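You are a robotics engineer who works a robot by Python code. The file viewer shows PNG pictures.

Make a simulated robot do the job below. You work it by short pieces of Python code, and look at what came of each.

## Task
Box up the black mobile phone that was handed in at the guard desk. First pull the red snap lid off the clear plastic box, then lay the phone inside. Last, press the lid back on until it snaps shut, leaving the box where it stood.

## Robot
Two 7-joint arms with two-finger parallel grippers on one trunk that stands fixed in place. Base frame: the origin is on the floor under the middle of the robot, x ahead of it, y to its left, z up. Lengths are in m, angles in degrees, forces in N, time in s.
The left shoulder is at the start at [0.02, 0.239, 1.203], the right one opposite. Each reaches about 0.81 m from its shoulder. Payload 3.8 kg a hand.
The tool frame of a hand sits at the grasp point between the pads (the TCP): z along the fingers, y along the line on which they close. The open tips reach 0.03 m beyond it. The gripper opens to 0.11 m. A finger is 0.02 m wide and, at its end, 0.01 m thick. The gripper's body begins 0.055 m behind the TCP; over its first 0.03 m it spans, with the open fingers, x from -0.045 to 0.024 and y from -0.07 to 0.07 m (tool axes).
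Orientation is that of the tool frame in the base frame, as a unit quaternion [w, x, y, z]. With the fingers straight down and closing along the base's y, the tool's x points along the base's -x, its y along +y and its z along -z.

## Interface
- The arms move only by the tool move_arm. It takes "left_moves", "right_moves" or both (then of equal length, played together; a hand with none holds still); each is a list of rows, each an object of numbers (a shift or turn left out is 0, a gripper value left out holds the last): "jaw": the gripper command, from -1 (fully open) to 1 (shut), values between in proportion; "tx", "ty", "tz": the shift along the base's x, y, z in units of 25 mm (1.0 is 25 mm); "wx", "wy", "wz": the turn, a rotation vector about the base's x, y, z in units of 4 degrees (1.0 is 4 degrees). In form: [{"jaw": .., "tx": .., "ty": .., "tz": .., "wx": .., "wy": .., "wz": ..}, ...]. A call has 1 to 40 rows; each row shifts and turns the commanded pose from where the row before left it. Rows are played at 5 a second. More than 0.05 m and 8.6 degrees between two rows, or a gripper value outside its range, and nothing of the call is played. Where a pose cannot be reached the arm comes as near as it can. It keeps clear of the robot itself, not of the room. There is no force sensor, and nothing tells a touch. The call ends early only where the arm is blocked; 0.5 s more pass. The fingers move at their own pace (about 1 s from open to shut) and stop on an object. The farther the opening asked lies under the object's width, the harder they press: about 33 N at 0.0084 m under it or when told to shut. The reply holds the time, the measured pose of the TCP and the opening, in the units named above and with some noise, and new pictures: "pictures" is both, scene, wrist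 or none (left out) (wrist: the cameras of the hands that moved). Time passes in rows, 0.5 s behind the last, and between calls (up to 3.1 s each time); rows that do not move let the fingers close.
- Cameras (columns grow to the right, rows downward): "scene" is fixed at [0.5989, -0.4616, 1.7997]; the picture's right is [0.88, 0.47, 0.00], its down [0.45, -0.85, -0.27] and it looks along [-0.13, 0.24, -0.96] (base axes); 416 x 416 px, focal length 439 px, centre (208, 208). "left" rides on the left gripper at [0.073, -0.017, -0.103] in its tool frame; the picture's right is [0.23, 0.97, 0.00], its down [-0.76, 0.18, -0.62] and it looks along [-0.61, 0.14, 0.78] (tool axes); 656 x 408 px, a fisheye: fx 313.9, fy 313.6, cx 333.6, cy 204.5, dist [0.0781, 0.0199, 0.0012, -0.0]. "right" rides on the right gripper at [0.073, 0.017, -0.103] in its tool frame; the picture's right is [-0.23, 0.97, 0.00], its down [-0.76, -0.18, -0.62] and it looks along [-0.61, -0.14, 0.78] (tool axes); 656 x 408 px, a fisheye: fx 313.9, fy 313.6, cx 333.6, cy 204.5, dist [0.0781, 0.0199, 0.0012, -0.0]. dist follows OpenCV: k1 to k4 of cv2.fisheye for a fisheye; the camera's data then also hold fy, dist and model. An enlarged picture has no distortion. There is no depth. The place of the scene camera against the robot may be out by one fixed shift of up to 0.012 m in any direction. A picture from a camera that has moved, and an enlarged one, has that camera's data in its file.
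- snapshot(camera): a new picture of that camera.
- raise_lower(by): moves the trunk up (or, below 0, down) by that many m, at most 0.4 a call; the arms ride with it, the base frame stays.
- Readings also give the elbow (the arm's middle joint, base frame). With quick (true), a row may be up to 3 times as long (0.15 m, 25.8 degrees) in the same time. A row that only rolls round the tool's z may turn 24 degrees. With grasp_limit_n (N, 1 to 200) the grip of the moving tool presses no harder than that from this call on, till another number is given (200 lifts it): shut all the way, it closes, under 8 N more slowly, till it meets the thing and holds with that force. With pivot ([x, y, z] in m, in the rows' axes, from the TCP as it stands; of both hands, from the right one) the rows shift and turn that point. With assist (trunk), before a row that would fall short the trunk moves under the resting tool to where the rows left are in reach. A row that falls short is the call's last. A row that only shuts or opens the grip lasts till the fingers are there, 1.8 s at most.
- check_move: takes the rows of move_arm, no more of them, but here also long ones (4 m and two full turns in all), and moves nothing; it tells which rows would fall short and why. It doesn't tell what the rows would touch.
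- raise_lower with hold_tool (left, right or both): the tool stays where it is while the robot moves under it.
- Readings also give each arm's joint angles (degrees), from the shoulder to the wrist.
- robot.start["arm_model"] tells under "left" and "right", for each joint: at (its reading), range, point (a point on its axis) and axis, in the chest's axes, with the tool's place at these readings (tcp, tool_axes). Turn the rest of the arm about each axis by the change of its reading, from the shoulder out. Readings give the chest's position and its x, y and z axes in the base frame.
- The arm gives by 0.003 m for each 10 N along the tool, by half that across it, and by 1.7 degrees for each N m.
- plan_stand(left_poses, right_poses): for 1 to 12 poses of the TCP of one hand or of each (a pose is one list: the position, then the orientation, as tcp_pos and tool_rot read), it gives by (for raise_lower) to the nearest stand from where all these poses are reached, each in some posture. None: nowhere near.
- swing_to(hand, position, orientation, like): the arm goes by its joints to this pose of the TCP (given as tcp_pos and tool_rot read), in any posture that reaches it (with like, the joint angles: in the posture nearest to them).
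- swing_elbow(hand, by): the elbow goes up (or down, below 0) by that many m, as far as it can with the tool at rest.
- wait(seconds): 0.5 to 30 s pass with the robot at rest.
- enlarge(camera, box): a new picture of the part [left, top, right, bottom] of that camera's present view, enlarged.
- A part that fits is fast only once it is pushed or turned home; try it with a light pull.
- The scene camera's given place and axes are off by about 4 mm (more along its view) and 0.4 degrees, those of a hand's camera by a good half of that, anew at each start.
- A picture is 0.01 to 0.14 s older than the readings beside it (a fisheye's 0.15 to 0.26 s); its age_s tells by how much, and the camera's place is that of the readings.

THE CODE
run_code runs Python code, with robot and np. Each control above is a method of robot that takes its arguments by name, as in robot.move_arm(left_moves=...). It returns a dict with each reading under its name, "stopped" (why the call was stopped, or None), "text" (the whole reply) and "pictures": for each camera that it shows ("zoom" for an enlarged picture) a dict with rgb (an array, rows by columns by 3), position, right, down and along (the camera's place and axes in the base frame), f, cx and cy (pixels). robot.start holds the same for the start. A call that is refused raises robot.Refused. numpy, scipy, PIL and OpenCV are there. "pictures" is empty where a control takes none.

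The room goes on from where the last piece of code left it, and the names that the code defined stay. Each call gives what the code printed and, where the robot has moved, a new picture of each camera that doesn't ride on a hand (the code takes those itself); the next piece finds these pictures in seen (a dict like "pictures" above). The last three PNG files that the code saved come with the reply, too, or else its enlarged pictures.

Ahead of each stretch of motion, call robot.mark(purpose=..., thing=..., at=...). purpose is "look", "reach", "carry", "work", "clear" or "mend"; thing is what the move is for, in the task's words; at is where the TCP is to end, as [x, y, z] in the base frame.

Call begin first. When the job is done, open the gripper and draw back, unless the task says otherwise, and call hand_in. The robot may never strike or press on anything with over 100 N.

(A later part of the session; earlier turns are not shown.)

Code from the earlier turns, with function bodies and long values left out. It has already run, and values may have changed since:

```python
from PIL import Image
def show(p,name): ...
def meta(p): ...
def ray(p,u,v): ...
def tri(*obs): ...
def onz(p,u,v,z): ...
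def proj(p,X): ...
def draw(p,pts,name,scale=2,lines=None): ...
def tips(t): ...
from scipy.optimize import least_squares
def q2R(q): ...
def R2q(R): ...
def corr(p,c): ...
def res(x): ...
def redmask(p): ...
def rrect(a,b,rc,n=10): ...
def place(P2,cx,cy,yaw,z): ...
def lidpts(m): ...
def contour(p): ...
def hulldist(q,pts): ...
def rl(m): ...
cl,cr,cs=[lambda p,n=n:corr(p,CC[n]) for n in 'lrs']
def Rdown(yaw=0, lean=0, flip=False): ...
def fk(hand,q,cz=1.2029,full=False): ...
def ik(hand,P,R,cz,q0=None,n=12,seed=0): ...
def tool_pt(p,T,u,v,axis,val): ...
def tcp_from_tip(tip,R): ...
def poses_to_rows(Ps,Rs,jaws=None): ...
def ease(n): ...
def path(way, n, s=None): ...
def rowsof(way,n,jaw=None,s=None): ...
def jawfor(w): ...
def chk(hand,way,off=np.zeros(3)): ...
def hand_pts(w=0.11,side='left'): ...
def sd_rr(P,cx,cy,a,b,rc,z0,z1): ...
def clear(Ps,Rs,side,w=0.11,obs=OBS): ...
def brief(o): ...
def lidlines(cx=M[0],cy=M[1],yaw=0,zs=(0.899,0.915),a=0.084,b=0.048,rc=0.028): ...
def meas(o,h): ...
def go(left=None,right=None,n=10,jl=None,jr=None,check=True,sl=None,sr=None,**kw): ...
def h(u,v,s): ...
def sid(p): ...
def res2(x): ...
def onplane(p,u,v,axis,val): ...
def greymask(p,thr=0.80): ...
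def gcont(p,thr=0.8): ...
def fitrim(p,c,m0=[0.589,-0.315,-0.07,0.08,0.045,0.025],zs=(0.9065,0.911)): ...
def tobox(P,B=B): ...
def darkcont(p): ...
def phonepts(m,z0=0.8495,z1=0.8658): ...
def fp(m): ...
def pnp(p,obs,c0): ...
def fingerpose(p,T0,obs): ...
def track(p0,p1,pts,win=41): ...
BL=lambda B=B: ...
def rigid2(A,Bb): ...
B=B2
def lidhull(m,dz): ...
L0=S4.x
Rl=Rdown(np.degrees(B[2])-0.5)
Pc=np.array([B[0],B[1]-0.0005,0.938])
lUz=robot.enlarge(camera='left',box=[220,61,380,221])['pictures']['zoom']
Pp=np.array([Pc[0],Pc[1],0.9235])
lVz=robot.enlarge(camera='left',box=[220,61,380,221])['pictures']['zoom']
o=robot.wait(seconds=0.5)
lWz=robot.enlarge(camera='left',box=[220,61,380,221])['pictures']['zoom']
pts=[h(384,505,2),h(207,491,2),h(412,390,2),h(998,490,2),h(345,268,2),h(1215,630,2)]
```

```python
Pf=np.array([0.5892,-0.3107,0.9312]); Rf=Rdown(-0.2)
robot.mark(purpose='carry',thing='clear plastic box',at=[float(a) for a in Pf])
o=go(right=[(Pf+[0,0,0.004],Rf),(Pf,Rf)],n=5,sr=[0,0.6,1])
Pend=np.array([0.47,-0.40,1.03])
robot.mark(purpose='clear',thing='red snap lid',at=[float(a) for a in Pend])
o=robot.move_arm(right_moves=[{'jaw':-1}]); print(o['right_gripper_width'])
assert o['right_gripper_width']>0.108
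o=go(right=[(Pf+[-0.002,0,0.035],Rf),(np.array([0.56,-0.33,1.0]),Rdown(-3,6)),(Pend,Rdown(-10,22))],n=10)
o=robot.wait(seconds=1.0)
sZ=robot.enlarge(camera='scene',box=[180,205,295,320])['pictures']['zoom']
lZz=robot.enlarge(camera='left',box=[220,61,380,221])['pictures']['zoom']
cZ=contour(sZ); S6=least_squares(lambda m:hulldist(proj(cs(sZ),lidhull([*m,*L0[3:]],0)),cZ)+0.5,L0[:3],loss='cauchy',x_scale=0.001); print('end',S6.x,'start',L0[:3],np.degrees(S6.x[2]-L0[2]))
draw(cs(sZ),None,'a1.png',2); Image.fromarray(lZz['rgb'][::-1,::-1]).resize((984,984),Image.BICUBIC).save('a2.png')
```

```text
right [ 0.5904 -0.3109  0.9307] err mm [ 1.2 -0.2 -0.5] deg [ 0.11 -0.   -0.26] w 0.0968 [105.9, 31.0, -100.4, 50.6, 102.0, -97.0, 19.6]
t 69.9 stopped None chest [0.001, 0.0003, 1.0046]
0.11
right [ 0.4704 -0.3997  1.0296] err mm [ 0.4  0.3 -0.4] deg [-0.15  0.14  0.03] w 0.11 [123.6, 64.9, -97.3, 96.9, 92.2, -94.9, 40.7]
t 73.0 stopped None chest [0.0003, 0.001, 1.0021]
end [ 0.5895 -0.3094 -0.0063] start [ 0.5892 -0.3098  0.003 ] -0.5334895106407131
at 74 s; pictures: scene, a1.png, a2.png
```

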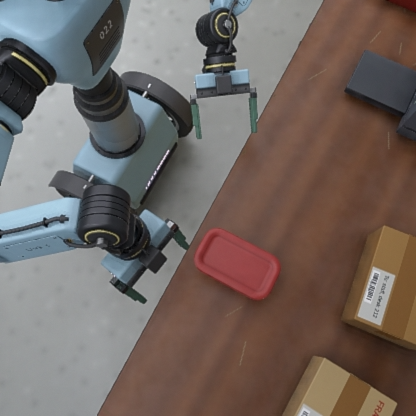

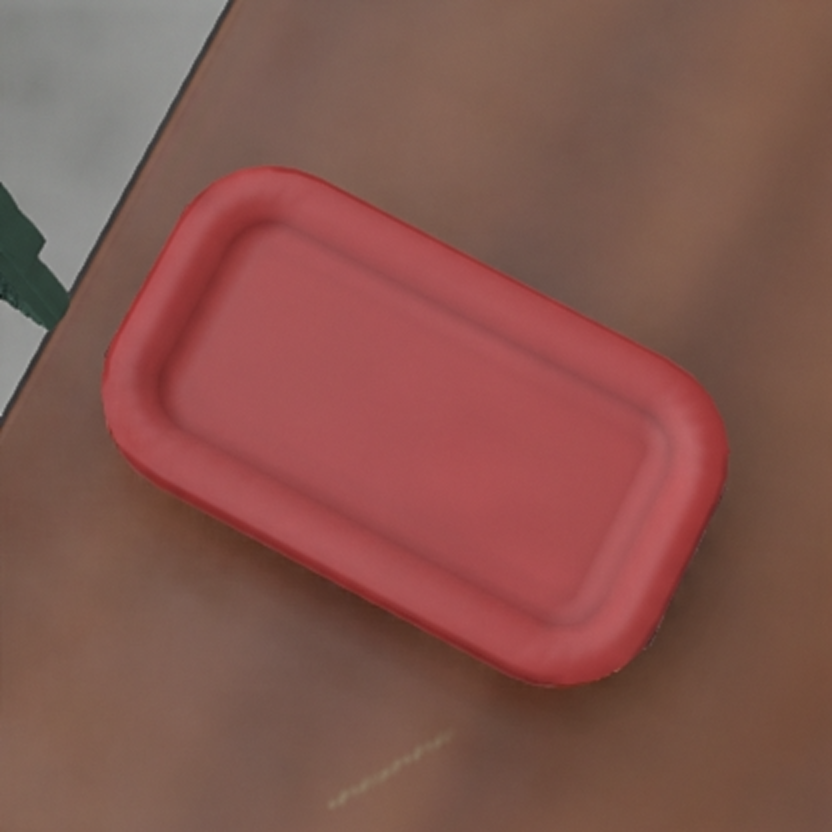

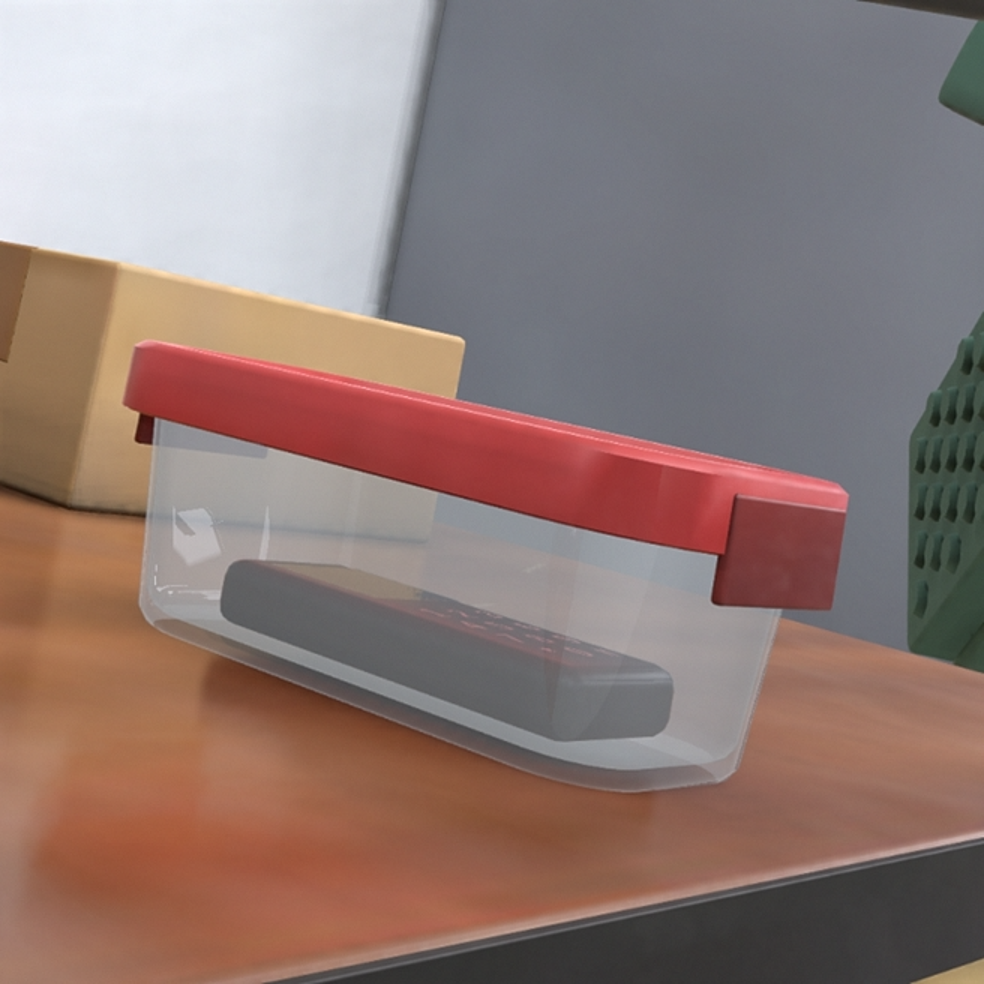

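Request:
hand_in()

```text
Handed in.
```

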